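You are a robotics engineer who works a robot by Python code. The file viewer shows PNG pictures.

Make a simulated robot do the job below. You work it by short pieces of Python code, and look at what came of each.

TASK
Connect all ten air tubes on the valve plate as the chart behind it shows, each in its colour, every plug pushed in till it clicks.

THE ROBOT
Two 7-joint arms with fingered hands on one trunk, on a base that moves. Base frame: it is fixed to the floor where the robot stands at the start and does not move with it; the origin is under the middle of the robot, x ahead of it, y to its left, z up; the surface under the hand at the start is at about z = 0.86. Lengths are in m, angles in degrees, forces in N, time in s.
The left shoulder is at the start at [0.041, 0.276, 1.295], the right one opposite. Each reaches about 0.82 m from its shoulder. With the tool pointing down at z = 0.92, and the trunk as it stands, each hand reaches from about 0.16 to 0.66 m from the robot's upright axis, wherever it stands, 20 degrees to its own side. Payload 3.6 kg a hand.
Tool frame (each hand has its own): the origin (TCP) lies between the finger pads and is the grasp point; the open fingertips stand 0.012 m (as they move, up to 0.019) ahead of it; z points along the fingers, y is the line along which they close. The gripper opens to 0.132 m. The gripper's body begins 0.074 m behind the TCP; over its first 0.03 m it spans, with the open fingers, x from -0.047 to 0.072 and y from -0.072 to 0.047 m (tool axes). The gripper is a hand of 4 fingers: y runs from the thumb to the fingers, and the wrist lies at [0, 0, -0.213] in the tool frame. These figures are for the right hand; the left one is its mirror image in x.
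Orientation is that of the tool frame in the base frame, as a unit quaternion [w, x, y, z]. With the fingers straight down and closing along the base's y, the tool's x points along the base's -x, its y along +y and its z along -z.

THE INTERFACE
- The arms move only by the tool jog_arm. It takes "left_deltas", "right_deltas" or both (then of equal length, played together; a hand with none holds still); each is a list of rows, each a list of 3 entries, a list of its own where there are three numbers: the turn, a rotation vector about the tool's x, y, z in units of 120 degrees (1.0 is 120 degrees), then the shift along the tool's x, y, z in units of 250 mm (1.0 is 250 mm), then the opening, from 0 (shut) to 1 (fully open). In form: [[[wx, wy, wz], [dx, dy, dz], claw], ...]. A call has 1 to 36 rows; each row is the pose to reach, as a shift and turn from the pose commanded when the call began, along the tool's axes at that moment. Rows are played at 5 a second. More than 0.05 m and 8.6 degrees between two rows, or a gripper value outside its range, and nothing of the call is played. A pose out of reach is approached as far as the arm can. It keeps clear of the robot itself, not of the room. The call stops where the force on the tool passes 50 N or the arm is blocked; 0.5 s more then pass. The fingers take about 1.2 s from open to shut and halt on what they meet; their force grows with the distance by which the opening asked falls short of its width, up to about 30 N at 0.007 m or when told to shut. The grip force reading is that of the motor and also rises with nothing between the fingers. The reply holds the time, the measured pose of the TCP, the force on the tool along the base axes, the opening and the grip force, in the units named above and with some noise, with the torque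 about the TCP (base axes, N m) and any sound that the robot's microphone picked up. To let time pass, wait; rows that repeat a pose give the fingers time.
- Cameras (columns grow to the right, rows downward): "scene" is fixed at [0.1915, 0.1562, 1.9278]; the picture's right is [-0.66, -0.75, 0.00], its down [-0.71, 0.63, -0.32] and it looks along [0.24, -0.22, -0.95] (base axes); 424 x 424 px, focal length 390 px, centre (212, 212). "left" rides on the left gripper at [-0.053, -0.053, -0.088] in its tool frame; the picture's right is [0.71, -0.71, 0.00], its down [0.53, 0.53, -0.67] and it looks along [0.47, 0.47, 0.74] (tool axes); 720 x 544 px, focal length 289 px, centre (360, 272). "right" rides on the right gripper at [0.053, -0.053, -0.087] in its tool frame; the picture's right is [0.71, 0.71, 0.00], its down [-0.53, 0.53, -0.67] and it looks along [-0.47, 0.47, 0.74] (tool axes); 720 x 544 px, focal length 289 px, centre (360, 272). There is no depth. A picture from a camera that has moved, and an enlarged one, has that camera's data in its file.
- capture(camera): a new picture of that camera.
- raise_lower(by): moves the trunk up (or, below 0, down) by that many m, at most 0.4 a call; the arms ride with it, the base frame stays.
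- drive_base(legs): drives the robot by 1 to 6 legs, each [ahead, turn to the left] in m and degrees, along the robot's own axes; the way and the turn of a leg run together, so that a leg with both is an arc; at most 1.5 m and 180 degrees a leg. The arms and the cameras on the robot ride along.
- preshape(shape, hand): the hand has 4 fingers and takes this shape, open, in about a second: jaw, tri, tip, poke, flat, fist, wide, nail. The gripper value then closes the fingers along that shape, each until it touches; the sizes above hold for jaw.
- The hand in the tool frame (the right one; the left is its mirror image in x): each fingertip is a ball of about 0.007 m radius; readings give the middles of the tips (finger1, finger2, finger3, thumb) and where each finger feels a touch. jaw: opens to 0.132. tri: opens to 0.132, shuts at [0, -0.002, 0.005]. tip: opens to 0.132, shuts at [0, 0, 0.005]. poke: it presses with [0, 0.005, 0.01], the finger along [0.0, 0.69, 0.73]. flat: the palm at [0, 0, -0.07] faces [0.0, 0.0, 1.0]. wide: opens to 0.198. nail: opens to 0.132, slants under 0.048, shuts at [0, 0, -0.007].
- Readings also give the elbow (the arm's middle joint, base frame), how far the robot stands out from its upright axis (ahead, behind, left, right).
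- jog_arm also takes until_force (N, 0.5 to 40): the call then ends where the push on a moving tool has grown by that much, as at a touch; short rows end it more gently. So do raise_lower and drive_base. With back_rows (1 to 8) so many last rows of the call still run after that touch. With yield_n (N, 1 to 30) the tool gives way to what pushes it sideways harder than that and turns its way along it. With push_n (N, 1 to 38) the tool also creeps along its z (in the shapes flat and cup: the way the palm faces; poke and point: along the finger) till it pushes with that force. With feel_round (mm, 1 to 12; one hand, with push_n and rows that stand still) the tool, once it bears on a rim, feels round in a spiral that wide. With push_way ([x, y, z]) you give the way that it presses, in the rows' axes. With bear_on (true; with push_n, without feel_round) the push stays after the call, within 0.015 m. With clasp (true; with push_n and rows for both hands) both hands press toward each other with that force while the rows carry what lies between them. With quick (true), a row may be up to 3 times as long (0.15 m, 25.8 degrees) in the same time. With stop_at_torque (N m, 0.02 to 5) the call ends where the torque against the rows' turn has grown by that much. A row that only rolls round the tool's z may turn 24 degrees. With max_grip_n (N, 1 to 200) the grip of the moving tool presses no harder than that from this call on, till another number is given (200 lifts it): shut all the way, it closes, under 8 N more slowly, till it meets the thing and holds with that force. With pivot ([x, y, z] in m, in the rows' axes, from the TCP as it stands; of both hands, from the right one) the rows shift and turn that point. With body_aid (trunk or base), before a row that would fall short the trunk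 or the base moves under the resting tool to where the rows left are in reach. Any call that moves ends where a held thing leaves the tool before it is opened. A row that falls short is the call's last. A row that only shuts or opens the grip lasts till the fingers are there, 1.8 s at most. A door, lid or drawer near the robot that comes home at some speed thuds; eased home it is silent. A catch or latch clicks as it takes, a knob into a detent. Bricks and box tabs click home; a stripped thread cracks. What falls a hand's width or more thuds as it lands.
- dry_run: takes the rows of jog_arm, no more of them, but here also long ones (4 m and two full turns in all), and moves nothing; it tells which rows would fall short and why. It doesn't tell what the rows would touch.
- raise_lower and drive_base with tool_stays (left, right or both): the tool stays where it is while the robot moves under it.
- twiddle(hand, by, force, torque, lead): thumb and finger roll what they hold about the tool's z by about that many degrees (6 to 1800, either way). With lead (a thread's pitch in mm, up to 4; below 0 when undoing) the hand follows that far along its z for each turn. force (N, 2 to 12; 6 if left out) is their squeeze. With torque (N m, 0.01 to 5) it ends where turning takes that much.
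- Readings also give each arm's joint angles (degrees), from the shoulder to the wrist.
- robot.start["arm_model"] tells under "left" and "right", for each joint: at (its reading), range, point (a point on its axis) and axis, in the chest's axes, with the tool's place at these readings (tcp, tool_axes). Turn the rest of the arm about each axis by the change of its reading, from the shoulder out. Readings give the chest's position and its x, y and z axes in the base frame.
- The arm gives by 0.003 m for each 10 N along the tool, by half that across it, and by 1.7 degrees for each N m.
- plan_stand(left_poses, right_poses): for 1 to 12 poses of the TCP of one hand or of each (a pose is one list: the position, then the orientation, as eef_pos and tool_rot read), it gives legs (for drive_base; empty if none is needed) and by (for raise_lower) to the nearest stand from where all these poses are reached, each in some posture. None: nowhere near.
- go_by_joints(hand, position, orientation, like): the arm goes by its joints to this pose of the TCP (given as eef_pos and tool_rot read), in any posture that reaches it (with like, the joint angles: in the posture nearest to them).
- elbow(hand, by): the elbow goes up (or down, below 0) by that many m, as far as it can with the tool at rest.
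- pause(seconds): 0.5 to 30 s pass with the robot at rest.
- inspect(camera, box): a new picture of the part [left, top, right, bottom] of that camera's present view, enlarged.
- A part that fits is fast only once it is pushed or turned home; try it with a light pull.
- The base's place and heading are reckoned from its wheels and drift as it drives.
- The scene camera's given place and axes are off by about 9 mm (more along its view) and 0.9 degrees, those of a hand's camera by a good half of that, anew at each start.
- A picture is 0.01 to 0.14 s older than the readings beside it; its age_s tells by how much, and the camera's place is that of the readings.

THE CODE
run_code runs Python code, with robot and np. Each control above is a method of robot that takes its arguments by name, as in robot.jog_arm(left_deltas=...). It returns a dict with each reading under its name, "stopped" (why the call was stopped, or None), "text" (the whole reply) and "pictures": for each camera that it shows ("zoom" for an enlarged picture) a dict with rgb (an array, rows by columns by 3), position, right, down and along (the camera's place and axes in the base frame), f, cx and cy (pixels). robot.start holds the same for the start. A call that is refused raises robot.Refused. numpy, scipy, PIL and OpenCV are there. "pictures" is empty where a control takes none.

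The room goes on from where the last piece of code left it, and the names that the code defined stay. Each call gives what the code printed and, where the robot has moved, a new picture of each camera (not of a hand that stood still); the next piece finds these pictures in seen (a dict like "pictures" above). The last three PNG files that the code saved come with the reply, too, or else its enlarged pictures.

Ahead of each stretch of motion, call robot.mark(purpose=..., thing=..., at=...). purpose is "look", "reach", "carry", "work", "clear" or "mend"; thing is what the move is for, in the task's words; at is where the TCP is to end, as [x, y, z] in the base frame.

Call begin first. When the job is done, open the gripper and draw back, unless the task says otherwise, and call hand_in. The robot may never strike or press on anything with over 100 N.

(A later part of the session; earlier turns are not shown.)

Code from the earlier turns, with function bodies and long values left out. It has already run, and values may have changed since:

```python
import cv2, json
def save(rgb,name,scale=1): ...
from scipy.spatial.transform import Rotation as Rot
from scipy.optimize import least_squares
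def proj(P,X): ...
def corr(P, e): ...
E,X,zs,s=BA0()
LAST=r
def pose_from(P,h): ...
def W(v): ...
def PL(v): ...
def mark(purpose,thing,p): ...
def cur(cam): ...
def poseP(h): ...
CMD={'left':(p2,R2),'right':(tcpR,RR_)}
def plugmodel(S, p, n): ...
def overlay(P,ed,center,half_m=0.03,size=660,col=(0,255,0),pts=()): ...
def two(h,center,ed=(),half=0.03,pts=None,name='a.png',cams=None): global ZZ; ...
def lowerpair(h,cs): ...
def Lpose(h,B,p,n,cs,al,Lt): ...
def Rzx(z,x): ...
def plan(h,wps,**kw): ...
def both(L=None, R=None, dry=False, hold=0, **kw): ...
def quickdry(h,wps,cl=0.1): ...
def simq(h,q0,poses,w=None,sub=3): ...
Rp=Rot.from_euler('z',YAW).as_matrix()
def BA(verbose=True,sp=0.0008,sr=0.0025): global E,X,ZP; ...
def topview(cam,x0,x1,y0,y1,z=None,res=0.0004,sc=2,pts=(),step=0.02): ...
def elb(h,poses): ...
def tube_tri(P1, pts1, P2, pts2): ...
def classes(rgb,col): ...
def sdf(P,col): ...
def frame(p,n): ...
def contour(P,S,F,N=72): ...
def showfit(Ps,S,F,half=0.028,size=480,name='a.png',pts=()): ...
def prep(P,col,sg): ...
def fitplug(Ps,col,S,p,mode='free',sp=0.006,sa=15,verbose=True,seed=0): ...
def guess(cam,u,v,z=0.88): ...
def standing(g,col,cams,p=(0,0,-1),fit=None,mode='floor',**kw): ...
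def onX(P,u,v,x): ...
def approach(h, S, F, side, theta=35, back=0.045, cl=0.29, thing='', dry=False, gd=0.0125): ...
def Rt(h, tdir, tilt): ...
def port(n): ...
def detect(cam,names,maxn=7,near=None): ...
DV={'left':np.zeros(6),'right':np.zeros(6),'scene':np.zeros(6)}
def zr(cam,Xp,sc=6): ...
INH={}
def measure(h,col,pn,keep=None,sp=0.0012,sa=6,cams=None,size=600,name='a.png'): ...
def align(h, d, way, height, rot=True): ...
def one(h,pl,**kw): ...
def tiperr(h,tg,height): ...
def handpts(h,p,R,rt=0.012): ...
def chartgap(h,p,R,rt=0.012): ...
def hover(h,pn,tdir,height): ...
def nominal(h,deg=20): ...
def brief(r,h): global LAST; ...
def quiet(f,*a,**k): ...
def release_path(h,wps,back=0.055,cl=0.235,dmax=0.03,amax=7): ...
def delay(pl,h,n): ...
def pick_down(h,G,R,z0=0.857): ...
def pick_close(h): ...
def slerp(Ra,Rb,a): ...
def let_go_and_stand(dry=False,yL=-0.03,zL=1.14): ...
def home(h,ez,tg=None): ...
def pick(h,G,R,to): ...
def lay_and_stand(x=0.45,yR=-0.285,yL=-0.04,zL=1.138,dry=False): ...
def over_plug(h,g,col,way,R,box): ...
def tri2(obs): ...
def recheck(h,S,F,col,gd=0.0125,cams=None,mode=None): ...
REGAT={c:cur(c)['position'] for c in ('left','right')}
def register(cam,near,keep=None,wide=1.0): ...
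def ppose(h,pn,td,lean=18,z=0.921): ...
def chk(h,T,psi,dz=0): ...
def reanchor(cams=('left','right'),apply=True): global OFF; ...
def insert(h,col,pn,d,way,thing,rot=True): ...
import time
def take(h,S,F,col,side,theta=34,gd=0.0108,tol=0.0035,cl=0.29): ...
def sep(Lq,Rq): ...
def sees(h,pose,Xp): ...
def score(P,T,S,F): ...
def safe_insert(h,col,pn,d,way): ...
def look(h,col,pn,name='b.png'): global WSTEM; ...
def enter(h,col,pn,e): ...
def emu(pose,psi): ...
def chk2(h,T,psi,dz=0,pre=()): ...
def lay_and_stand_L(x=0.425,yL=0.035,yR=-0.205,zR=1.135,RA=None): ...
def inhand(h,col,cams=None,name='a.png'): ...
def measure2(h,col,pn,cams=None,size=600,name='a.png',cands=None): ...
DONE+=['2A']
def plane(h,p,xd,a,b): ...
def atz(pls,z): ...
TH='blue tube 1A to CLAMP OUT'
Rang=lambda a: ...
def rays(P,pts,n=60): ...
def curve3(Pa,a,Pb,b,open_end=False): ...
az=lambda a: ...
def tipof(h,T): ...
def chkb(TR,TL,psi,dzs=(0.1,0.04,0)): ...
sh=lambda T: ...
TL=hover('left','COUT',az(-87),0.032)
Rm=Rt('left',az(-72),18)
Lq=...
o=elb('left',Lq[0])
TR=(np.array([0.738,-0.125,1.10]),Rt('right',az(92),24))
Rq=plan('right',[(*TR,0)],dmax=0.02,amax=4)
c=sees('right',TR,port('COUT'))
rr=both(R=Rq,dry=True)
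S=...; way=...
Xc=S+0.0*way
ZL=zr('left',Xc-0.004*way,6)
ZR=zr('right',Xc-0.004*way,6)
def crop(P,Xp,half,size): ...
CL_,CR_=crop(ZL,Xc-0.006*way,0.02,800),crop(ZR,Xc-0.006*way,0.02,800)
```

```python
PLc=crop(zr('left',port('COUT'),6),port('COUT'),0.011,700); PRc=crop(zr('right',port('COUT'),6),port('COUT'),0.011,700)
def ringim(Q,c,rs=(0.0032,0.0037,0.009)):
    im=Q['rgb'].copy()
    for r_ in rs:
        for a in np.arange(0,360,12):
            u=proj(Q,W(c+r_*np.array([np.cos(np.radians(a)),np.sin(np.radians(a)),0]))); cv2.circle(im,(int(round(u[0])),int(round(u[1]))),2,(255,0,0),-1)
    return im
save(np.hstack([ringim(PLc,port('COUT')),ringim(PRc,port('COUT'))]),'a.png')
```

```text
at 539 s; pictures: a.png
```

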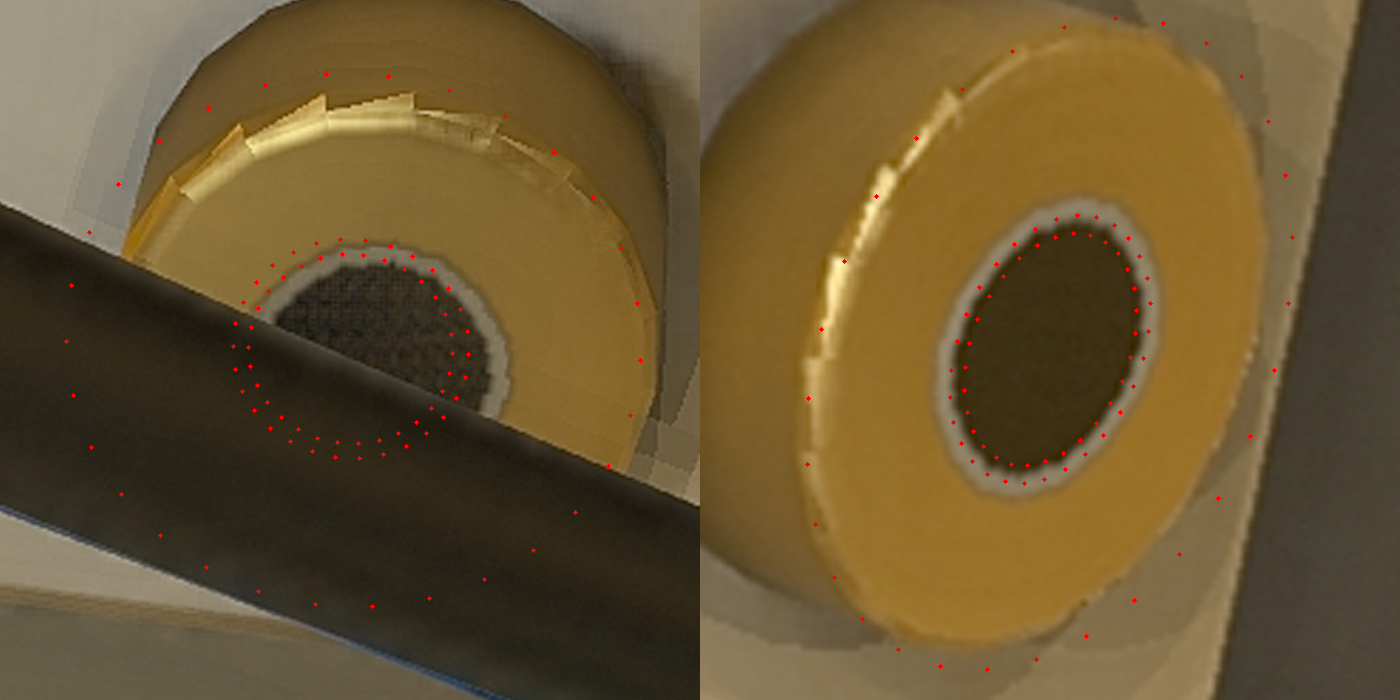

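```python
def manual_reg(cam,Q,Xp,duv):
    # shift the camera's correction so that Xp appears duv pixels from where Q predicts it
    dep=(W(Xp)-Q['position'])@Q['along']; P0=cur(cam); A=corr(P0,E[cam]+DV[cam]); tgt=proj(A,W(Xp))+np.array(duv)*A['f']/Q['f']
    sd=np.array([0.001]*3+[0.003]*3); base=DV[cam].copy()
    s=least_squares(lambda y:np.r_[y,(proj(corr(P0,E[cam]+base+y*sd),W(Xp))-tgt)/(A['f']/dep)/0.00015],np.zeros(6))
    DV[cam]=base+s.x*sd; REGAT[cam]=P0['position']; print(DV[cam])
    B=corr(P0,E[cam]+DV[cam]); return A,B
def moved(Q,A,B):
    Ma=np.stack([A['right'],A['down'],A['along']],1); Mb=np.stack([B['right'],B['down'],B['along']],1); dR=Mb@Ma.T; Q2=dict(Q)
    for k in ('right','down','along'): Q2[k]=dR@Q[k]
    Q2['position']=Q['position']+B['position']-A['position']; return Q2
A_,B_=manual_reg('left',PLc,port('COUT'),(32,12)); CL2=moved(CL_,A_,B_)
def verts(S,F):
    out={}
    for nm,dd,r_ in (('A',0,0.00693),('B',-0.020,0.00693),('C',-0.024,0.0039)):
        s=np.cross(F[:,2],F[:,0]); out[nm]=np.array([S+F[:,0]*dd+r_*(s*np.cos(a)+F[:,2]*np.sin(a)) for a in np.arange(6)*np.pi/3])
    return out
def stemdist(Q,S,F,uv):
    s=np.cross(F[:,2],F[:,0]); a=np.arange(48)*np.pi/24
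    pts=np.vstack([S+F[:,0]*dd+r_*(np.outer(np.cos(a),s)+np.outer(np.sin(a),F[:,2])) for dd,r_ in ((0,0.003),(0.0085,0.003),(0.010,0.0022))])
    u=proj(Q,np.array([W(p) for p in pts])).astype(np.float32); hull=cv2.convexHull(u)
    return [cv2.pointPolygonTest(hull,(float(x),float(y)),True) for x,y in uv]
def ptfit(S0,F0,obs,stem):
    def app(y): return S0+y[:3]*0.001,F0@Rot.from_rotvec(np.radians(y[3:6])).as_matrix()
    def f(y):
        S,F=app(y); V=verts(S,F); o=[]
        for k,(Q,lst) in enumerate(obs):
            off=y[6+2*k:8+2*k]; o.append(off/4)
            for nm,uv in lst:
                u=proj(Q,np.array([W(p) for p in V[nm]]))+off-uv; o.append(u[np.linalg.norm(u,axis=1).argmin()]/4)
            o.append(np.array(stemdist(Q,S,F,np.array(stem[k])-off))/3)
        return np.concatenate(o)
    s=least_squares(f,np.zeros(6+2*len(obs)),loss='soft_l1',diff_step=None,x_scale=1.0,jac='3-point') if False else least_squares(f,np.zeros(6+2*len(obs))+1e-9,loss='soft_l1',jac=lambda y:np.stack([(f(y+0.02*e)-f(y-0.02*e))/0.04 for e in np.eye(len(y))],1))
    print('res',np.round(s.fun*4).astype(int)); return app(s.x)
obs=[(CL2,[('A',(383,218)),('B',(349,485)),('B',(227,545)),('B',(490,530)),('B',(510,645)),('C',(352,592)),('C',(275,628)),('C',(437,622)),('C',(443,683))]),
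     (CR_,[('B',(497,425)),('B',(615,305)),('B',(482,573)),('B',(568,607)),('B',(705,342)),('C',(597,460)),('C',(655,395)),('C',(592,545))])]
stem=[[(356,228),(368,203),(392,189),(418,186)],[(143,315),(152,283),(175,263),(150,355)]]
Fm=F_=poseP('left')[1]@INH['left'][1]
S3,F3=ptfit(S,Fm,obs,stem); tip=S3+0.01*F3[:,0]; print('tip-port',((tip-port('COUT'))*1000).round(1),'lean',np.degrees(F3[:2,0]).round(1))
save(np.hstack([overlay(Q,plugmodel(S3,F3[:,0],F3[:,2]),S3-0.006*F3[:,0],0.02,700) for Q in (CL2,CR_)]),'a.png')
```

```text
[-0.0008 -0.0003  0.      0.0004 -0.0011 -0.0003]
res [  0   0  39   6  26 -18  23 -17  26   0  13   3  18 -13  23 -16  13  -8  13  -3 -50 -50 -40 -28   0   0   8  -5   4   2   3   1   8   8   5  10   7  -2  14
  -1   0   1 -27 -39 -40  -9]
tip-port [ 3.2  2.8 31.7] lean [1.3 0.5]
at 539 s; pictures: a.png
```

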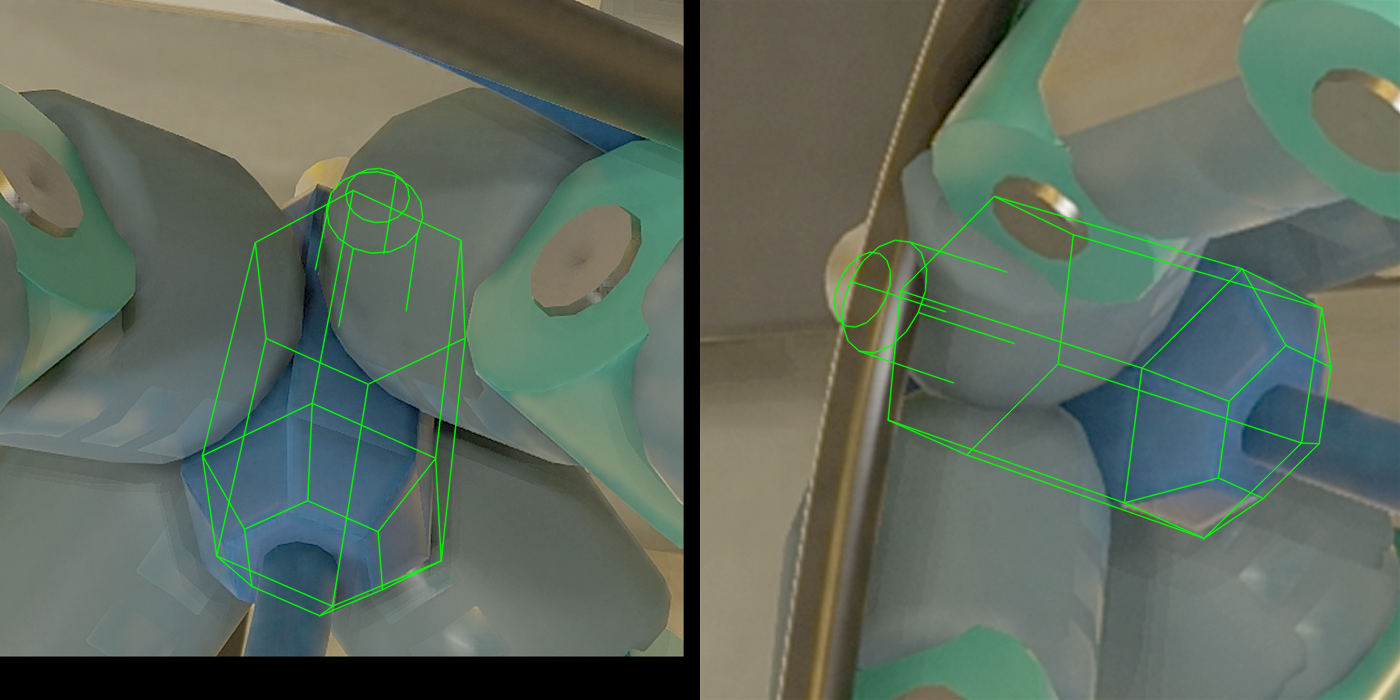

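```python
def ptfit(S0,F0,obs,stem,so=4):
    def app(y): return S0+y[:3]*0.001,F0@Rot.from_rotvec(np.radians(y[3:6])).as_matrix()
    def f(y):
        S,F=app(y); V=verts(S,F); o=[]
        for k,(Q,lst) in enumerate(obs):
            off=y[6+2*k:8+2*k]; o.append(off/so)
            for nm,uv in lst:
                u=proj(Q,np.array([W(p) for p in V[nm]]))+off-uv; o.append(u[np.linalg.norm(u,axis=1).argmin()]/4)
            if len(stem[k]): o.append(np.array(stemdist(Q,S,F,np.array(stem[k])-off))/3)
        return np.concatenate(o)
    s=least_squares(f,np.zeros(6+2*len(obs)),loss='soft_l1',jac=lambda y:np.stack([(f(y+0.02*e)-f(y-0.02*e))/0.04 for e in np.eye(len(y))],1))
    print('res',np.round(s.fun*4).astype(int)); return app(s.x)
S3,F3=ptfit(S,Fm,obs,stem); tip=S3+0.01*F3[:,0]; print('tip-port',((tip-port('COUT'))*1000).round(1),'lean',np.degrees(F3[:2,0]).round(1))
save(np.hstack([overlay(Q,plugmodel(S3,F3[:,0],F3[:,2]),S3-0.006*F3[:,0],0.02,700) for Q in (CL2,CR_)]),'a.png')
```

```text
res [-1  4  1  0 -2 -7 -1 -2  3  2 -2  0 -3 -1  4 -1 -5 -1 -1  2 -2 -2 -1  1 -1 -4  4  0 -1  0  0  2  4  0 -1  0  5  2 11  0 -2  3  4  0  4  1]
tip-port [ 1.9  0.8 32.3] lean [-1.  -1.7]
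at 539 s; pictures: a.png
```

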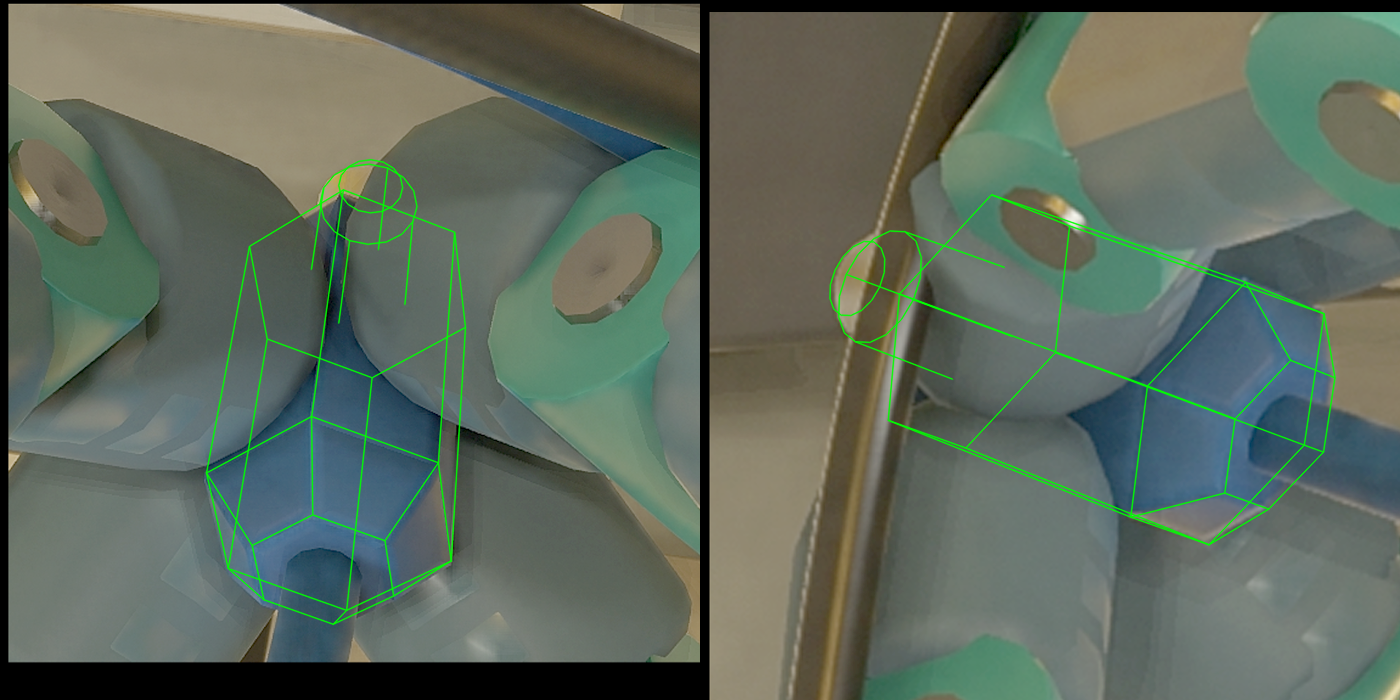

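```python
def truepose(h):
    Pown=cur(h); p0,R0=pose_from(Pown,h)
    Pa,Pb=corr(Pown,E[h]),corr(Pown,E[h]+DV[h]); A=np.stack([Pa['right'],Pa['down'],Pa['along']],1); B=np.stack([Pb['right'],Pb['down'],Pb['along']],1); dR=B@A.T
    return PL(Pb['position']+dR@(p0-Pa['position'])),Rp.T@dR@R0
p,R=truepose('left'); INH['left']=((S3-p)@R,R.T@F3); print(INH['left'][0],INH['left'][1][:,0])
d=tip-port('COUT'); way=F3[:,0]; CMD['left']=poseP('left')
a=align('left',d,way,0.004); b=align('left',d,way,-0.011); c=align('left',d,way,-0.019)
txt=quickdry('left',[a,c]); print(txt,chartgap('left',*b),chartgap('left',*b,rt=0.023))
if 'every row' in txt and chartgap('left',*b)>0.006:
    mark('work',TH,b[0]); r=one('left',plan('left',[a],dmax=0.008,amax=2.5),hold=1); time.sleep(0.4)
    e,way=look('left','blue','COUT')
    def pair(h,pn,half=0.02,size=700,name='a.png',dz=0.008):
        o='right' if h=='left' else 'left'; c=port(pn)+[0,0,dz]; Qs=[crop(zr(k,c,6 if k==o else 5),c,half,size) for k in (h,o)]
        save(np.hstack([ringim(Q,port(pn),(0.00335,0.0087)) for Q in Qs]),name); return Qs
    Qs=pair('left','COUT')
```

```text
[ 0.0027 -0.0025  0.0147] [ 0.0931 -0.1132  0.9892]
every row is in reach 0.0111 0.009
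t 540.8 
  left [0.719 0.048 0.939] F [-0.1 -0.5  0. ] w 0.0178 grip 12.6 q [84, 18, -78, 41, 96, -76, -9] elb [0.46 0.22 1.2 ]
  left err mm [-0.7 -1.9 -0.4] deg [ 0.02  0.35 -0.03]
left ports [] dv [-0.8 -0.3  0. ] [ 0.02 -0.06 -0.02] res No | right ports [] dv [-0.2 -0.1  0. ] [ 0.01 -0.04 -0.03] res N
tip-port mm [-0.6 -2.1  4. ] lean deg [ 0.8 -0.2] in tool [ 2.6 -2.3 14.4] [ 0.104 -0.097  0.99 ]
at 541 s; pictures: scene, left, b.png, a.png
```

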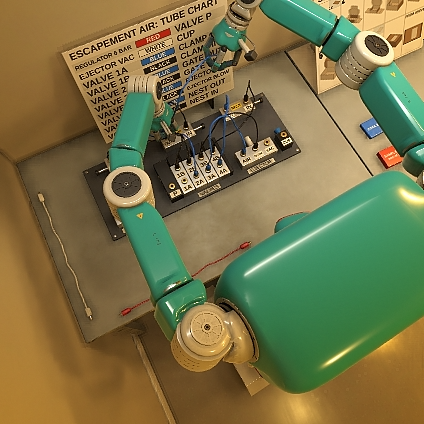

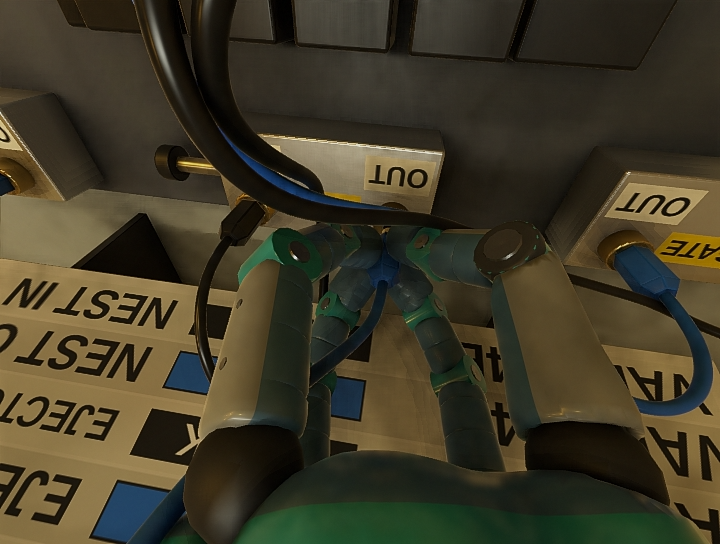

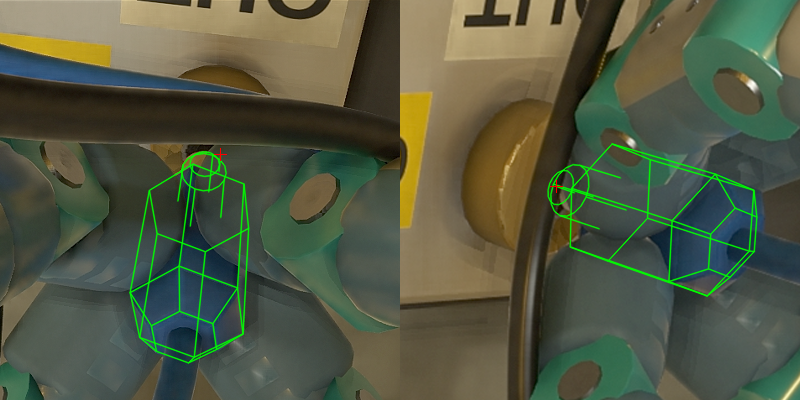

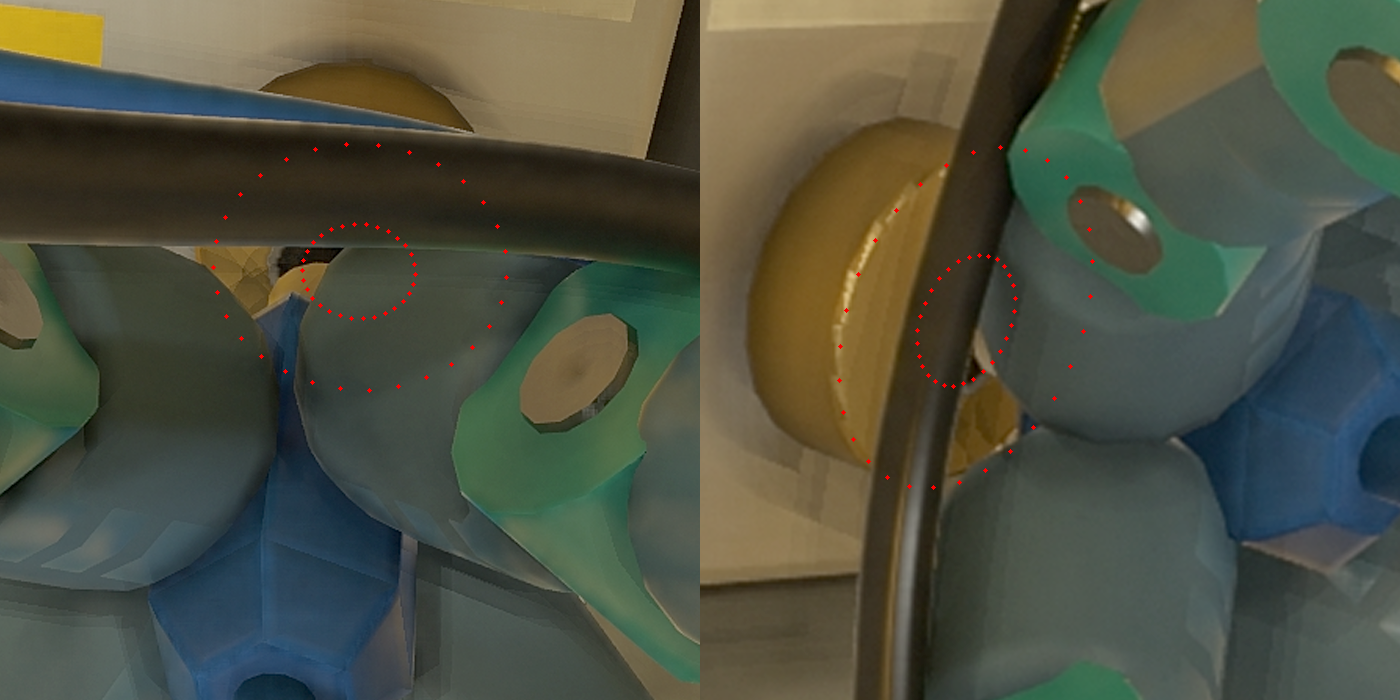

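```python
h='left'; p,R=CMD[h]; dz=0.0095; n=5
r=one(h,([(p+[0.0005,0.0005,-dz*i/n],R) for i in range(1,n+1)],[0]*n),until_force=6); time.sleep(0.3)
e,way=look('left','blue','COUT'); Qs=pair('left','COUT')
```

```text
t 542.3 
  left [0.72  0.048 0.932] F [1.5 2.  4. ] w 0.0178 grip 12.9 q [83, 17, -78, 39, 96, -75, -10] elb [0.46 0.21 1.19]
  left err mm [-0.9 -3.1  2.7] deg [ 0.01  0.13 -0.13]
left ports [] dv [-0.8 -0.3  0. ] [ 0.02 -0.06 -0.02] res No | right ports [] dv [-0.2 -0.1  0. ] [ 0.01 -0.04 -0.03] res N
tip-port mm [-0.4 -2.7 -2.3] lean deg [0.4 0. ] in tool [ 2.6 -2.4 14.3] [ 0.099 -0.107  0.989]
at 542 s; pictures: scene, left, b.png, a.png
```

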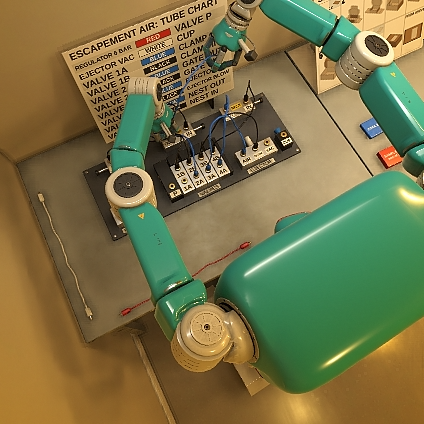

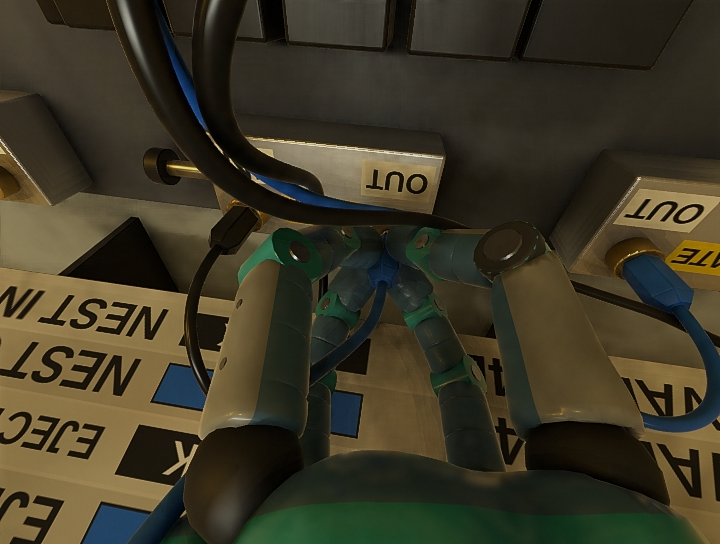

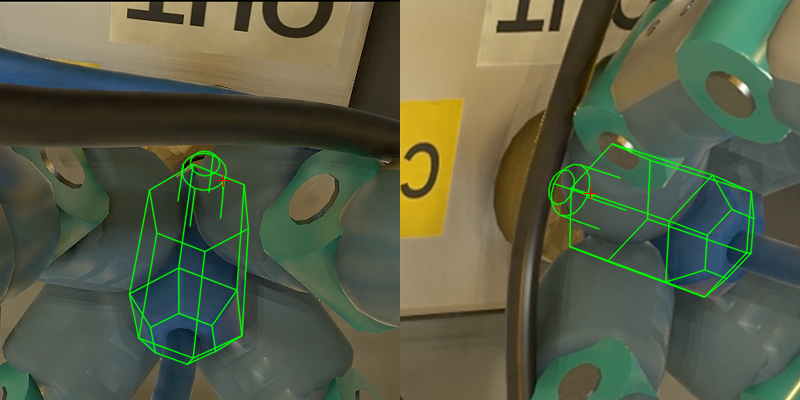

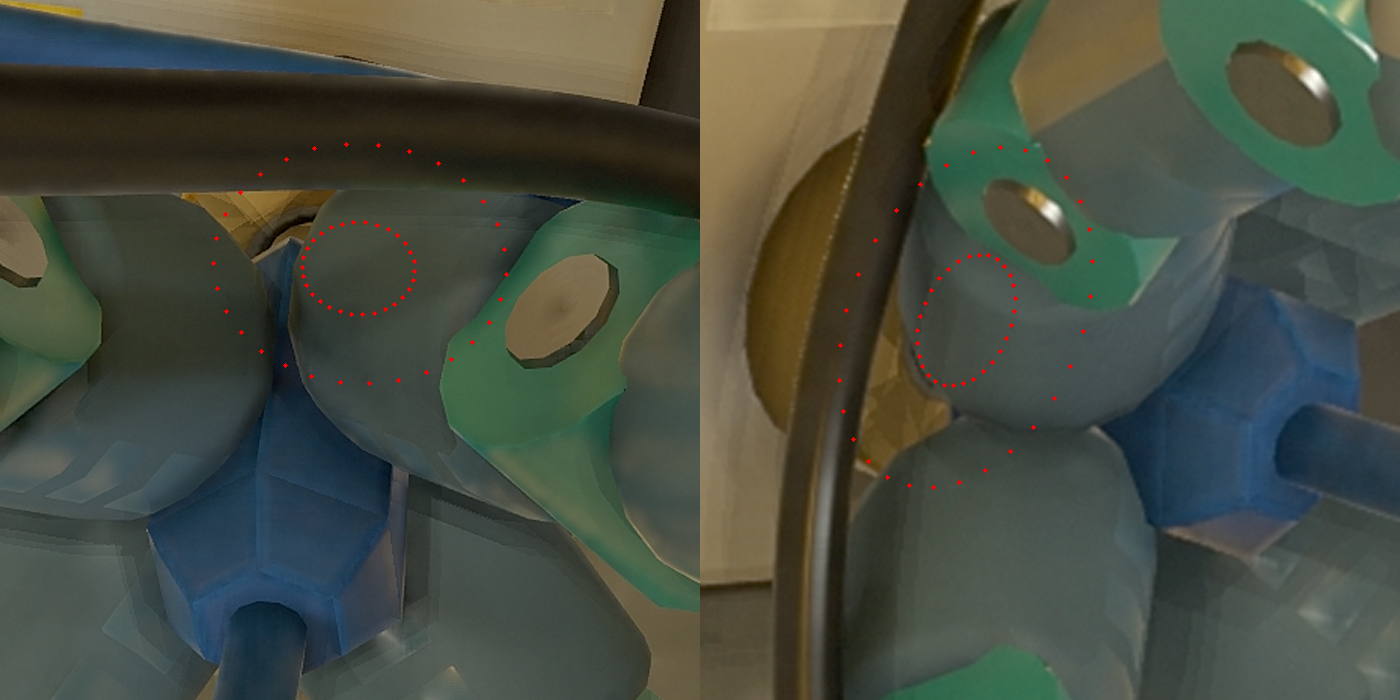

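```python
h='left'; p,R=CMD[h]; dz=0.0145; n=6
r=one(h,([(p+[0.0004,0.0005,-dz*i/n],R) for i in range(1,n+1)],[0]*n),until_force=18); print('snap' in r['text'])
Qs=pair('left','COUT',half=0.03)
```

```text
t 544.0  heard: snap
  left [0.72  0.048 0.923] F [ 0.4  0.2 15.9] w 0.0176 grip 13.5 q [82, 17, -78, 38, 96, -74, -10] elb [0.46 0.21 1.18]
  left err mm [ 0.1 -1.5  9.5] deg [-0.17 -0.15  0.01]
True
at 544 s; pictures: scene, left, a.png
```

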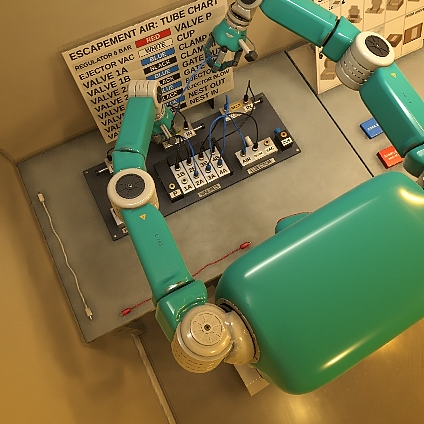

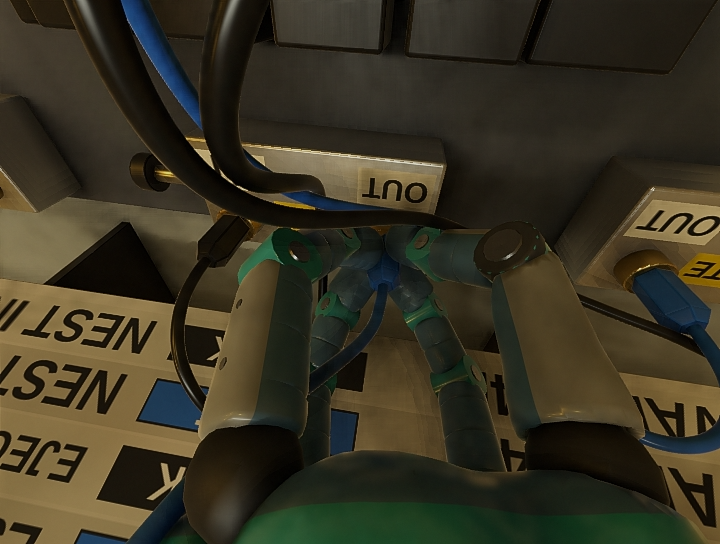

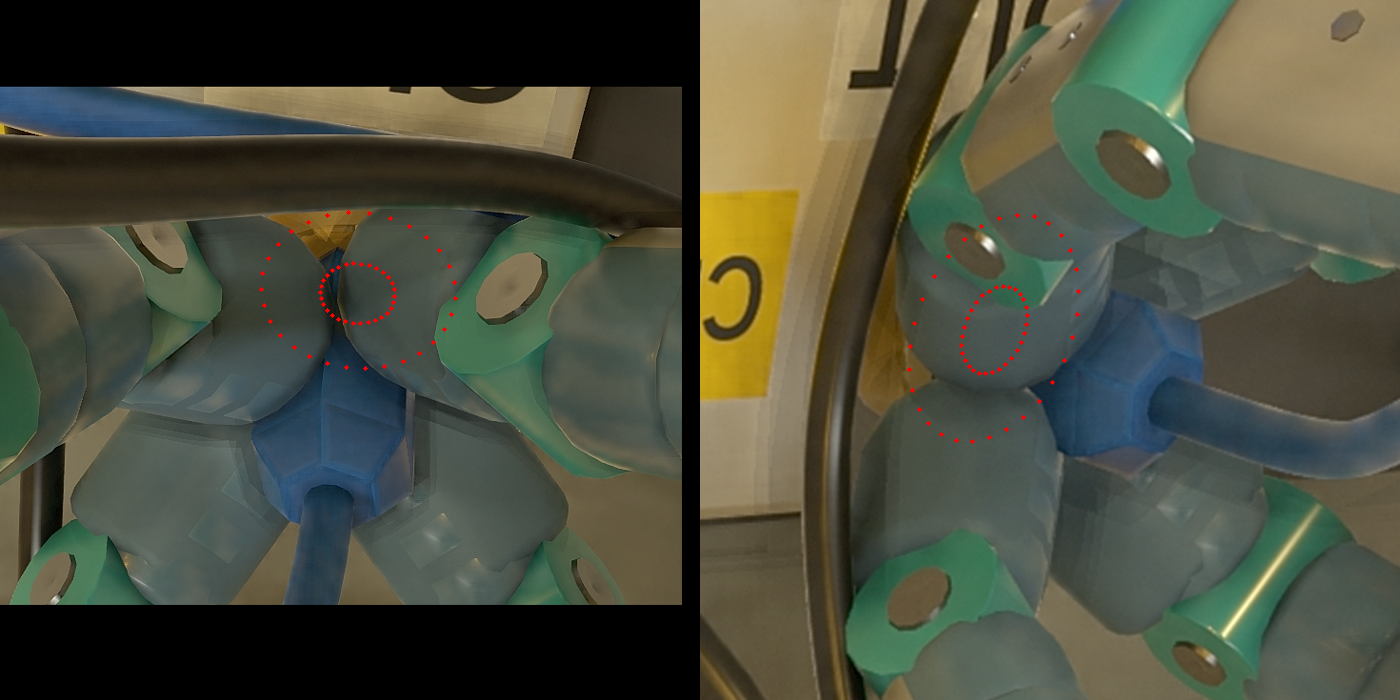

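```python
def segclear(a,b,P_,r_):
    u=(b-a)/np.linalg.norm(b-a); t=np.clip((P_-a)@u,0,np.linalg.norm(b-a)); return (np.linalg.norm(a+t[:,None]*u-P_,axis=1)-r_).min()
def obs_search(o,h,pn,td,box,azs,tilts,start,n=6,rt=0.023,zmin=0.945):
    out=[]; Ts=[hover(h,pn,td,z) for z in (0.03,0.004)]; HP=[handpts(h,*T) for T in Ts]; camh=sees(h,Ts[1],port(pn))[1]
    for x in np.arange(box[0],box[1]+1e-6,0.025):
      for y in np.arange(box[2],box[3]+1e-6,0.025):
        for z in np.arange(box[4],box[5]+1e-6,0.025):
          for a in azs:
            for t in tilts:
                T=(np.array([x,y,z]),Rt(o,az(a),t)); uv,c=sees(o,T,port(pn)+[0,0,0.015])
                if not(60<uv[0]<660 and 40<uv[1]<195): continue
                cl=min(segclear(c,port(pn)+[0,0,zz+0.004],*hp) for zz,hp in zip((0.03,0.004),HP))
                if cl<0.002: continue
                Po,ro=handpts(o,*T,rt)
                if (Po[:,2]-ro).min()<zmin: continue
                gap=min((np.linalg.norm(Po[:,None]-hp[0][None],axis=2)-ro[:,None]-hp[1][None]).min() for hp in HP)
                if gap<0.03: continue
                v1,v2=c-port(pn),camh-port(pn); ang=np.degrees(np.arccos(v1@v2/np.linalg.norm(v1)/np.linalg.norm(v2)))
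                out.append((min(ang,60)/60-np.linalg.norm(v1)*2+min(cl,0.006)*50,x,y,z,a,t,ang,cl,gap,uv,T))
    out.sort(key=lambda r:-r[0]); print(len(out)); res=[]
    for r_ in out[:150:3]:
        T=r_[-1]; keep=CMD[o]; pl=plan(o,list(start)+[(*T,0)],dmax=0.05,amax=8); s=simq(o,LAST[o+'_joint angles'],pl[0],sub=1); e=np.array([k[1] for k in s])
        if o=='left' and e[:,1].max()>0.415: continue
        print(np.round(r_[:9],3),r_[9],'elbow',e[-1].round(2),s[-1][0].round()); res.append(T)
        if len(res)>=n: break
    return res
CMD['left']=poseP('left'); CMD['right']=poseP('right')
st=[(np.array([0.715,0.075,1.11]),CMD['left'][1],0.235)]
res=obs_search('left','right','1A',az(0),(0.42,0.68,0.12,0.30,0.96,1.06),(-130,-110,-90,-70,-50),(0,15,30),st)
```

```text
246
[   0.168    0.67     0.27     0.985 -130.      30.      33.912    0.005    0.123] [183. 192.] elbow [0.46 0.27 1.2 ] [  81.   27.  -70.    5.  107. -108.  -94.]
[   0.153    0.67     0.245    0.985 -130.      30.      32.482    0.005    0.103] [190. 180.] elbow [0.45 0.29 1.2 ] [  80.   30.  -68.   17.  108. -105.  -85.]
[   0.121    0.645    0.22     0.985 -130.      30.      28.539    0.004    0.069] [218. 192.] elbow [0.43 0.35 1.19] [ 74.  42. -66.  47. 111. -99. -68.]
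[   0.101    0.645    0.22     0.985 -110.      30.      25.072    0.005    0.059] [187. 110.] elbow [0.4  0.39 1.19] [ 70.  50. -63.  61. 113. -87. -46.]
[   0.098    0.67     0.22     0.985 -110.      30.      27.193    0.004    0.077] [164.  69.] elbow [0.42 0.36 1.19] [ 73.  44. -64.  49. 113. -90. -51.]
[   0.066    0.645    0.245    0.985 -110.      15.      23.779    0.005    0.068] [ 86. 137.] elbow [0.4  0.4  1.21] [ 74.  54. -70.  71. 104. -84. -39.]
at 544 s; pictures: none, as the robot has not moved
```

```python
def handgap(Lq,Rq):
    n=max(len(Lq[0]),len(Rq[0])); g=[]
    for i in range(n):
        a=handpts('left',*Lq[0][min(i,len(Lq[0])-1)],0.023); b=handpts('right',*Rq[0][min(i,len(Rq[0])-1)])
        g.append((np.linalg.norm(a[0][:,None]-b[0][None],axis=2)-a[1][:,None]-b[1][None]).min())
    print('hand gap',round(min(g),3),'at row',int(np.argmin(g)),'of',n); return min(g)
DONE.append('COUT') if 'COUT' not in DONE else None
pl_,Rl_=poseP('left')
TLo=(np.array([0.65,0.23,0.988]),Rt('left',az(-128),30))
Lq=release_path('left',[(np.array([0.715,0.075,1.085]),Rl_,0.235),(np.array([0.68,0.17,1.095]),Rt('left',az(-105),20),0.235),(*TLo,0.235)],dmax=0.028,amax=6)
TR=hover('right','1A',az(0),0.03)
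Rq=delay(plan('right',[(np.array([0.655,-0.075,1.125]),Rt('right',az(55),15),0),(np.array([0.565,0.04,1.11]),Rt('right',az(10),8),0),(np.array([0.553,0.066,1.03]),TR[1],0),(*TR,0)],dmax=0.025,amax=6),'right',7)
g=handgap(Lq,Rq); o=elb('left',Lq[0]); elb('right',Rq[0]); print(min(chartgap('left',*T,rt=0.023) for T in Lq[0]),min(chartgap('right',*T) for T in Rq[0]))
print([np.linalg.norm(T[0]-port('COUT')).round(2) for T in Rq[0][7::3]])
rr=both(L=Lq,R=Rq,dry=True)
if 'every row' in rr['text'] and max(a[1][1] for a in o)<0.42 and g>0.025:
    mark('carry',TH,TR[0]); r=both(L=Lq,R=Rq,hold=1); time.sleep(0.7)
    WSTEM=1; d,way,S=measure2('right','blue','1A')
```

```text
hand gap 0.086 at row 28 of 29
left elbow min [0.426 0.211 1.184] max [0.463 0.36  1.27 ] q end [ 75.  42. -66.  45. 112. -99. -69.] q6 range -99.0 -75.0 q2min 17.0
right elbow min [ 0.471 -0.388  1.2  ] max [ 0.499 -0.216  1.281] q end [ 89.   1. -75.  61.  82. -85. 125.] q6 range -95.0 -85.0 q2min 1.0
0.0088 0.032
[np.float64(0.26), np.float64(0.26), np.float64(0.26), np.float64(0.25), np.float64(0.25), np.float64(0.24), np.float64(0.2), np.float64(0.17)]
29 rows; every row is in reach
left fingertips at the last pose, as now bent (base frame): [[0.679, 0.049, 0.982], [0.686, 0.038, 0.981], [0.697, 0.045, 0.973], [0.687, 0.058, 0.973]]
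right fingertips at the last pose, as now bent (base frame): [[0.569, -0.085, 0.962], [0.565, -0.099, 0.963], [0.552, -0.095, 0.962], [0.555, -0.082, 0.963]]
t 550.9 
  left [0.65  0.231 0.978] F [-0.8  0.6  0.2] w 0.0309 grip 0.1 q [74, 42, -67, 45, 112, -98, -69] elb [0.43 0.35 1.19]
  right [0.564 0.062 0.963] F [-0.1  0.6 -0.3] w 0.0162 grip 13.0 q [89, 2, -75, 61, 82, -84, 125] elb [ 0.47 -0.22  1.2 ]
  left err mm [-1.2 -0.6 -9.6] deg [ 0.43 -0.   -0.22]
  right err mm [ 3.2  1.6 -0.7] deg [ 0.4  -0.05 -0.13]
right ports ['P'] dv [-1.2  2.4  0.5] [-0.1  -0.06 -0.03] res 0.02
left ports ['REG'] dv [ 0.1 -0.4 -0.3] [0.04 0.   0.01] res 0.01
101.0 [ 2.5 -0.4 29.4] [1.7 1.2]
100.0 [ 2.3 -0.1 29.4] [1.5 1.9]
95.0 [ 2.3 -0.4 29.4] [1.3 1.1]
95.0 [ 2.3 -0.6 29.4] [1.4 1. ]
tip-port mm [ 2.5 -0.4 29.4] lean deg [1.7 1.2] in tool [ 0.6  0.5 17.4] [-0.012 -0.027  1.   ]
at 551 s; pictures: scene, right, left, a.png
```

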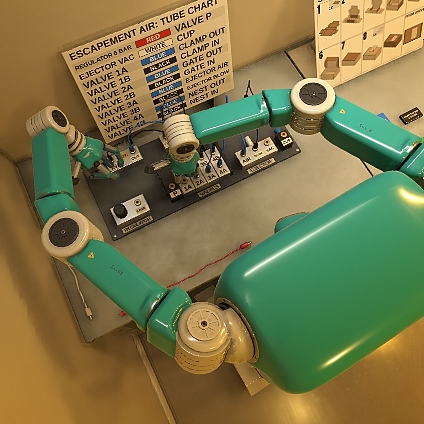

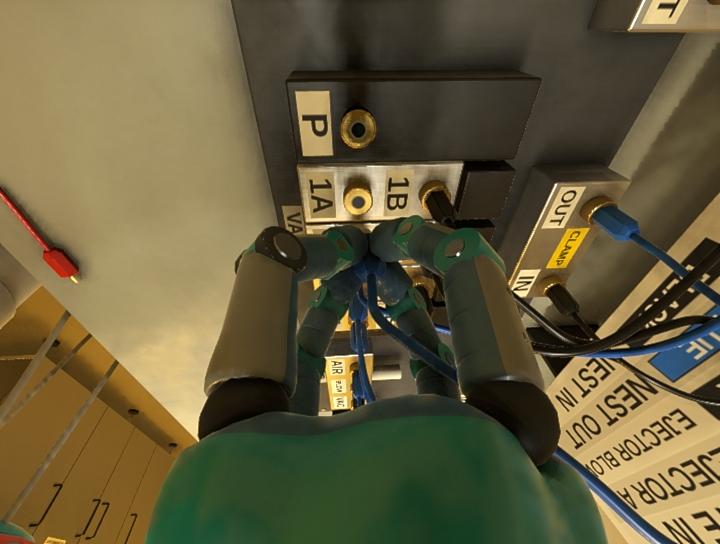

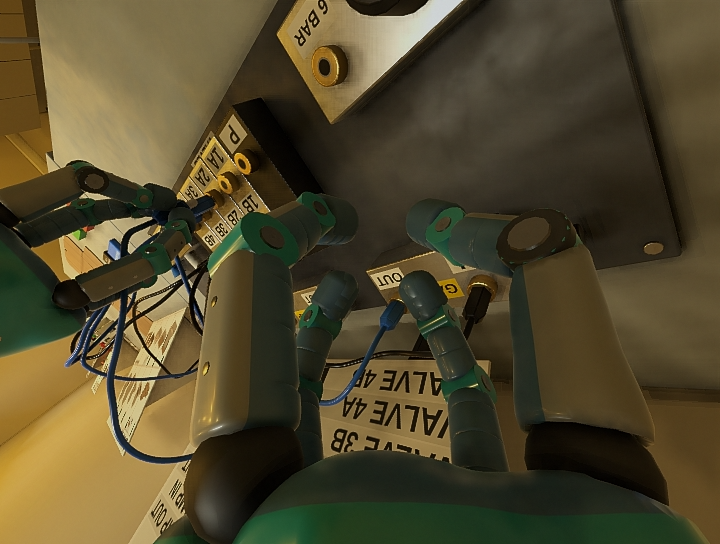

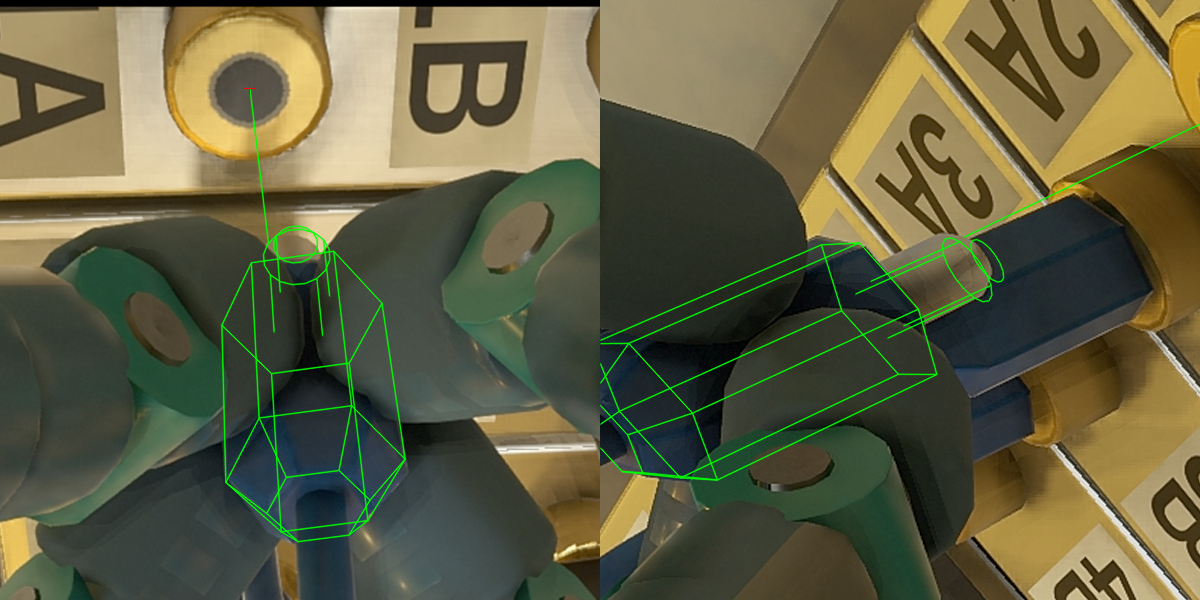

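```python
CMD['left']=poseP('left')
PLc=crop(zr('left',port('1A'),6),port('1A'),0.011,600); PRc=crop(zr('right',port('1A'),6),port('1A'),0.011,600)
save(np.hstack([ringim(PRc,port('1A'),(0.00335,0.0087)),ringim(PLc,port('1A'),(0.00335,0.0087))]),'a.png')
CR_=crop(zr('right',S-0.006*way,6),S-0.006*way,0.02,800); CL_=crop(zr('left',S-0.006*way,6),S-0.006*way,0.02,800)
save(np.hstack([CR_['rgb'],CL_['rgb']]),'b.png')
```

```text
at 551 s; pictures: a.png, b.png
```

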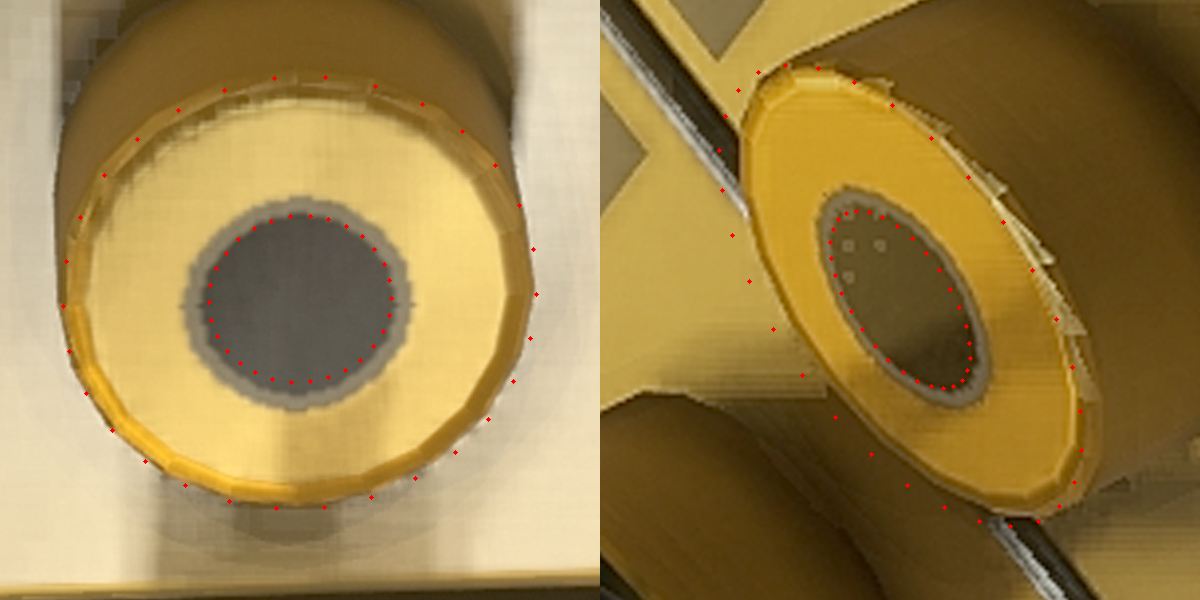

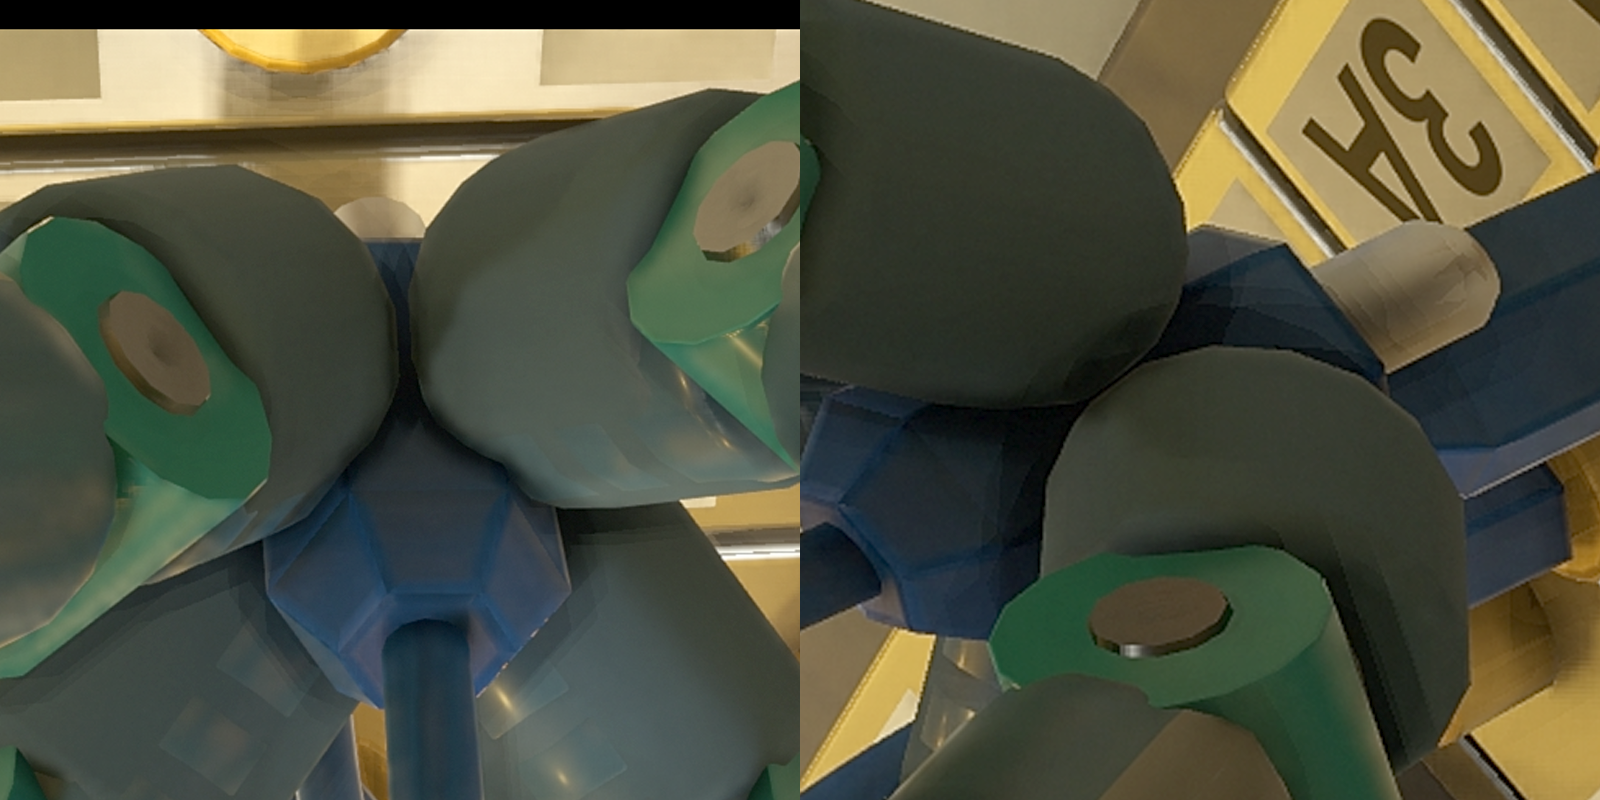

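```python
obs=[(CR_,[('B',(347,478)),('B',(507,470)),('B',(267,590)),('B',(570,588)),('C',(388,594)),('C',(473,592)),('C',(343,647)),('C',(513,642))]),
     (CL_,[('A',(403,225)),('A',(485,243)),('A',(587,377)),('B',(65,487)),('C',(38,513))])]
stem=[[(333,215),(378,197),(424,228),(400,202)],[(512,265),(600,224),(640,222),(680,245),(700,290),(690,320),(590,372)]]
p,R=truepose('right'); S3,F3=ptfit(S,R@INH['right'][1],obs,stem); tip=S3+0.01*F3[:,0]; print('tip-port',((tip-port('1A'))*1000).round(1),'lean',np.degrees(F3[:2,0]).round(1))
save(np.hstack([overlay(Q,plugmodel(S3,F3[:,0],F3[:,2]),S3-0.006*F3[:,0],0.02,600) for Q in (CR_,CL_)]),'c.png')
```

```text
res [  0   0   4   8  -2  16   2  -1  -2  -1   1  -5   3  -4  -2  -1   0   3   2   1   0  -2   0   0   1   0   2   1  -2 -12 -14  14   1  -6  -2  -1   0   1   2
  -3   1]
tip-port [ 1.7 -1.2 29.3] lean [-0.1 -0.3]
at 551 s; pictures: c.png
```

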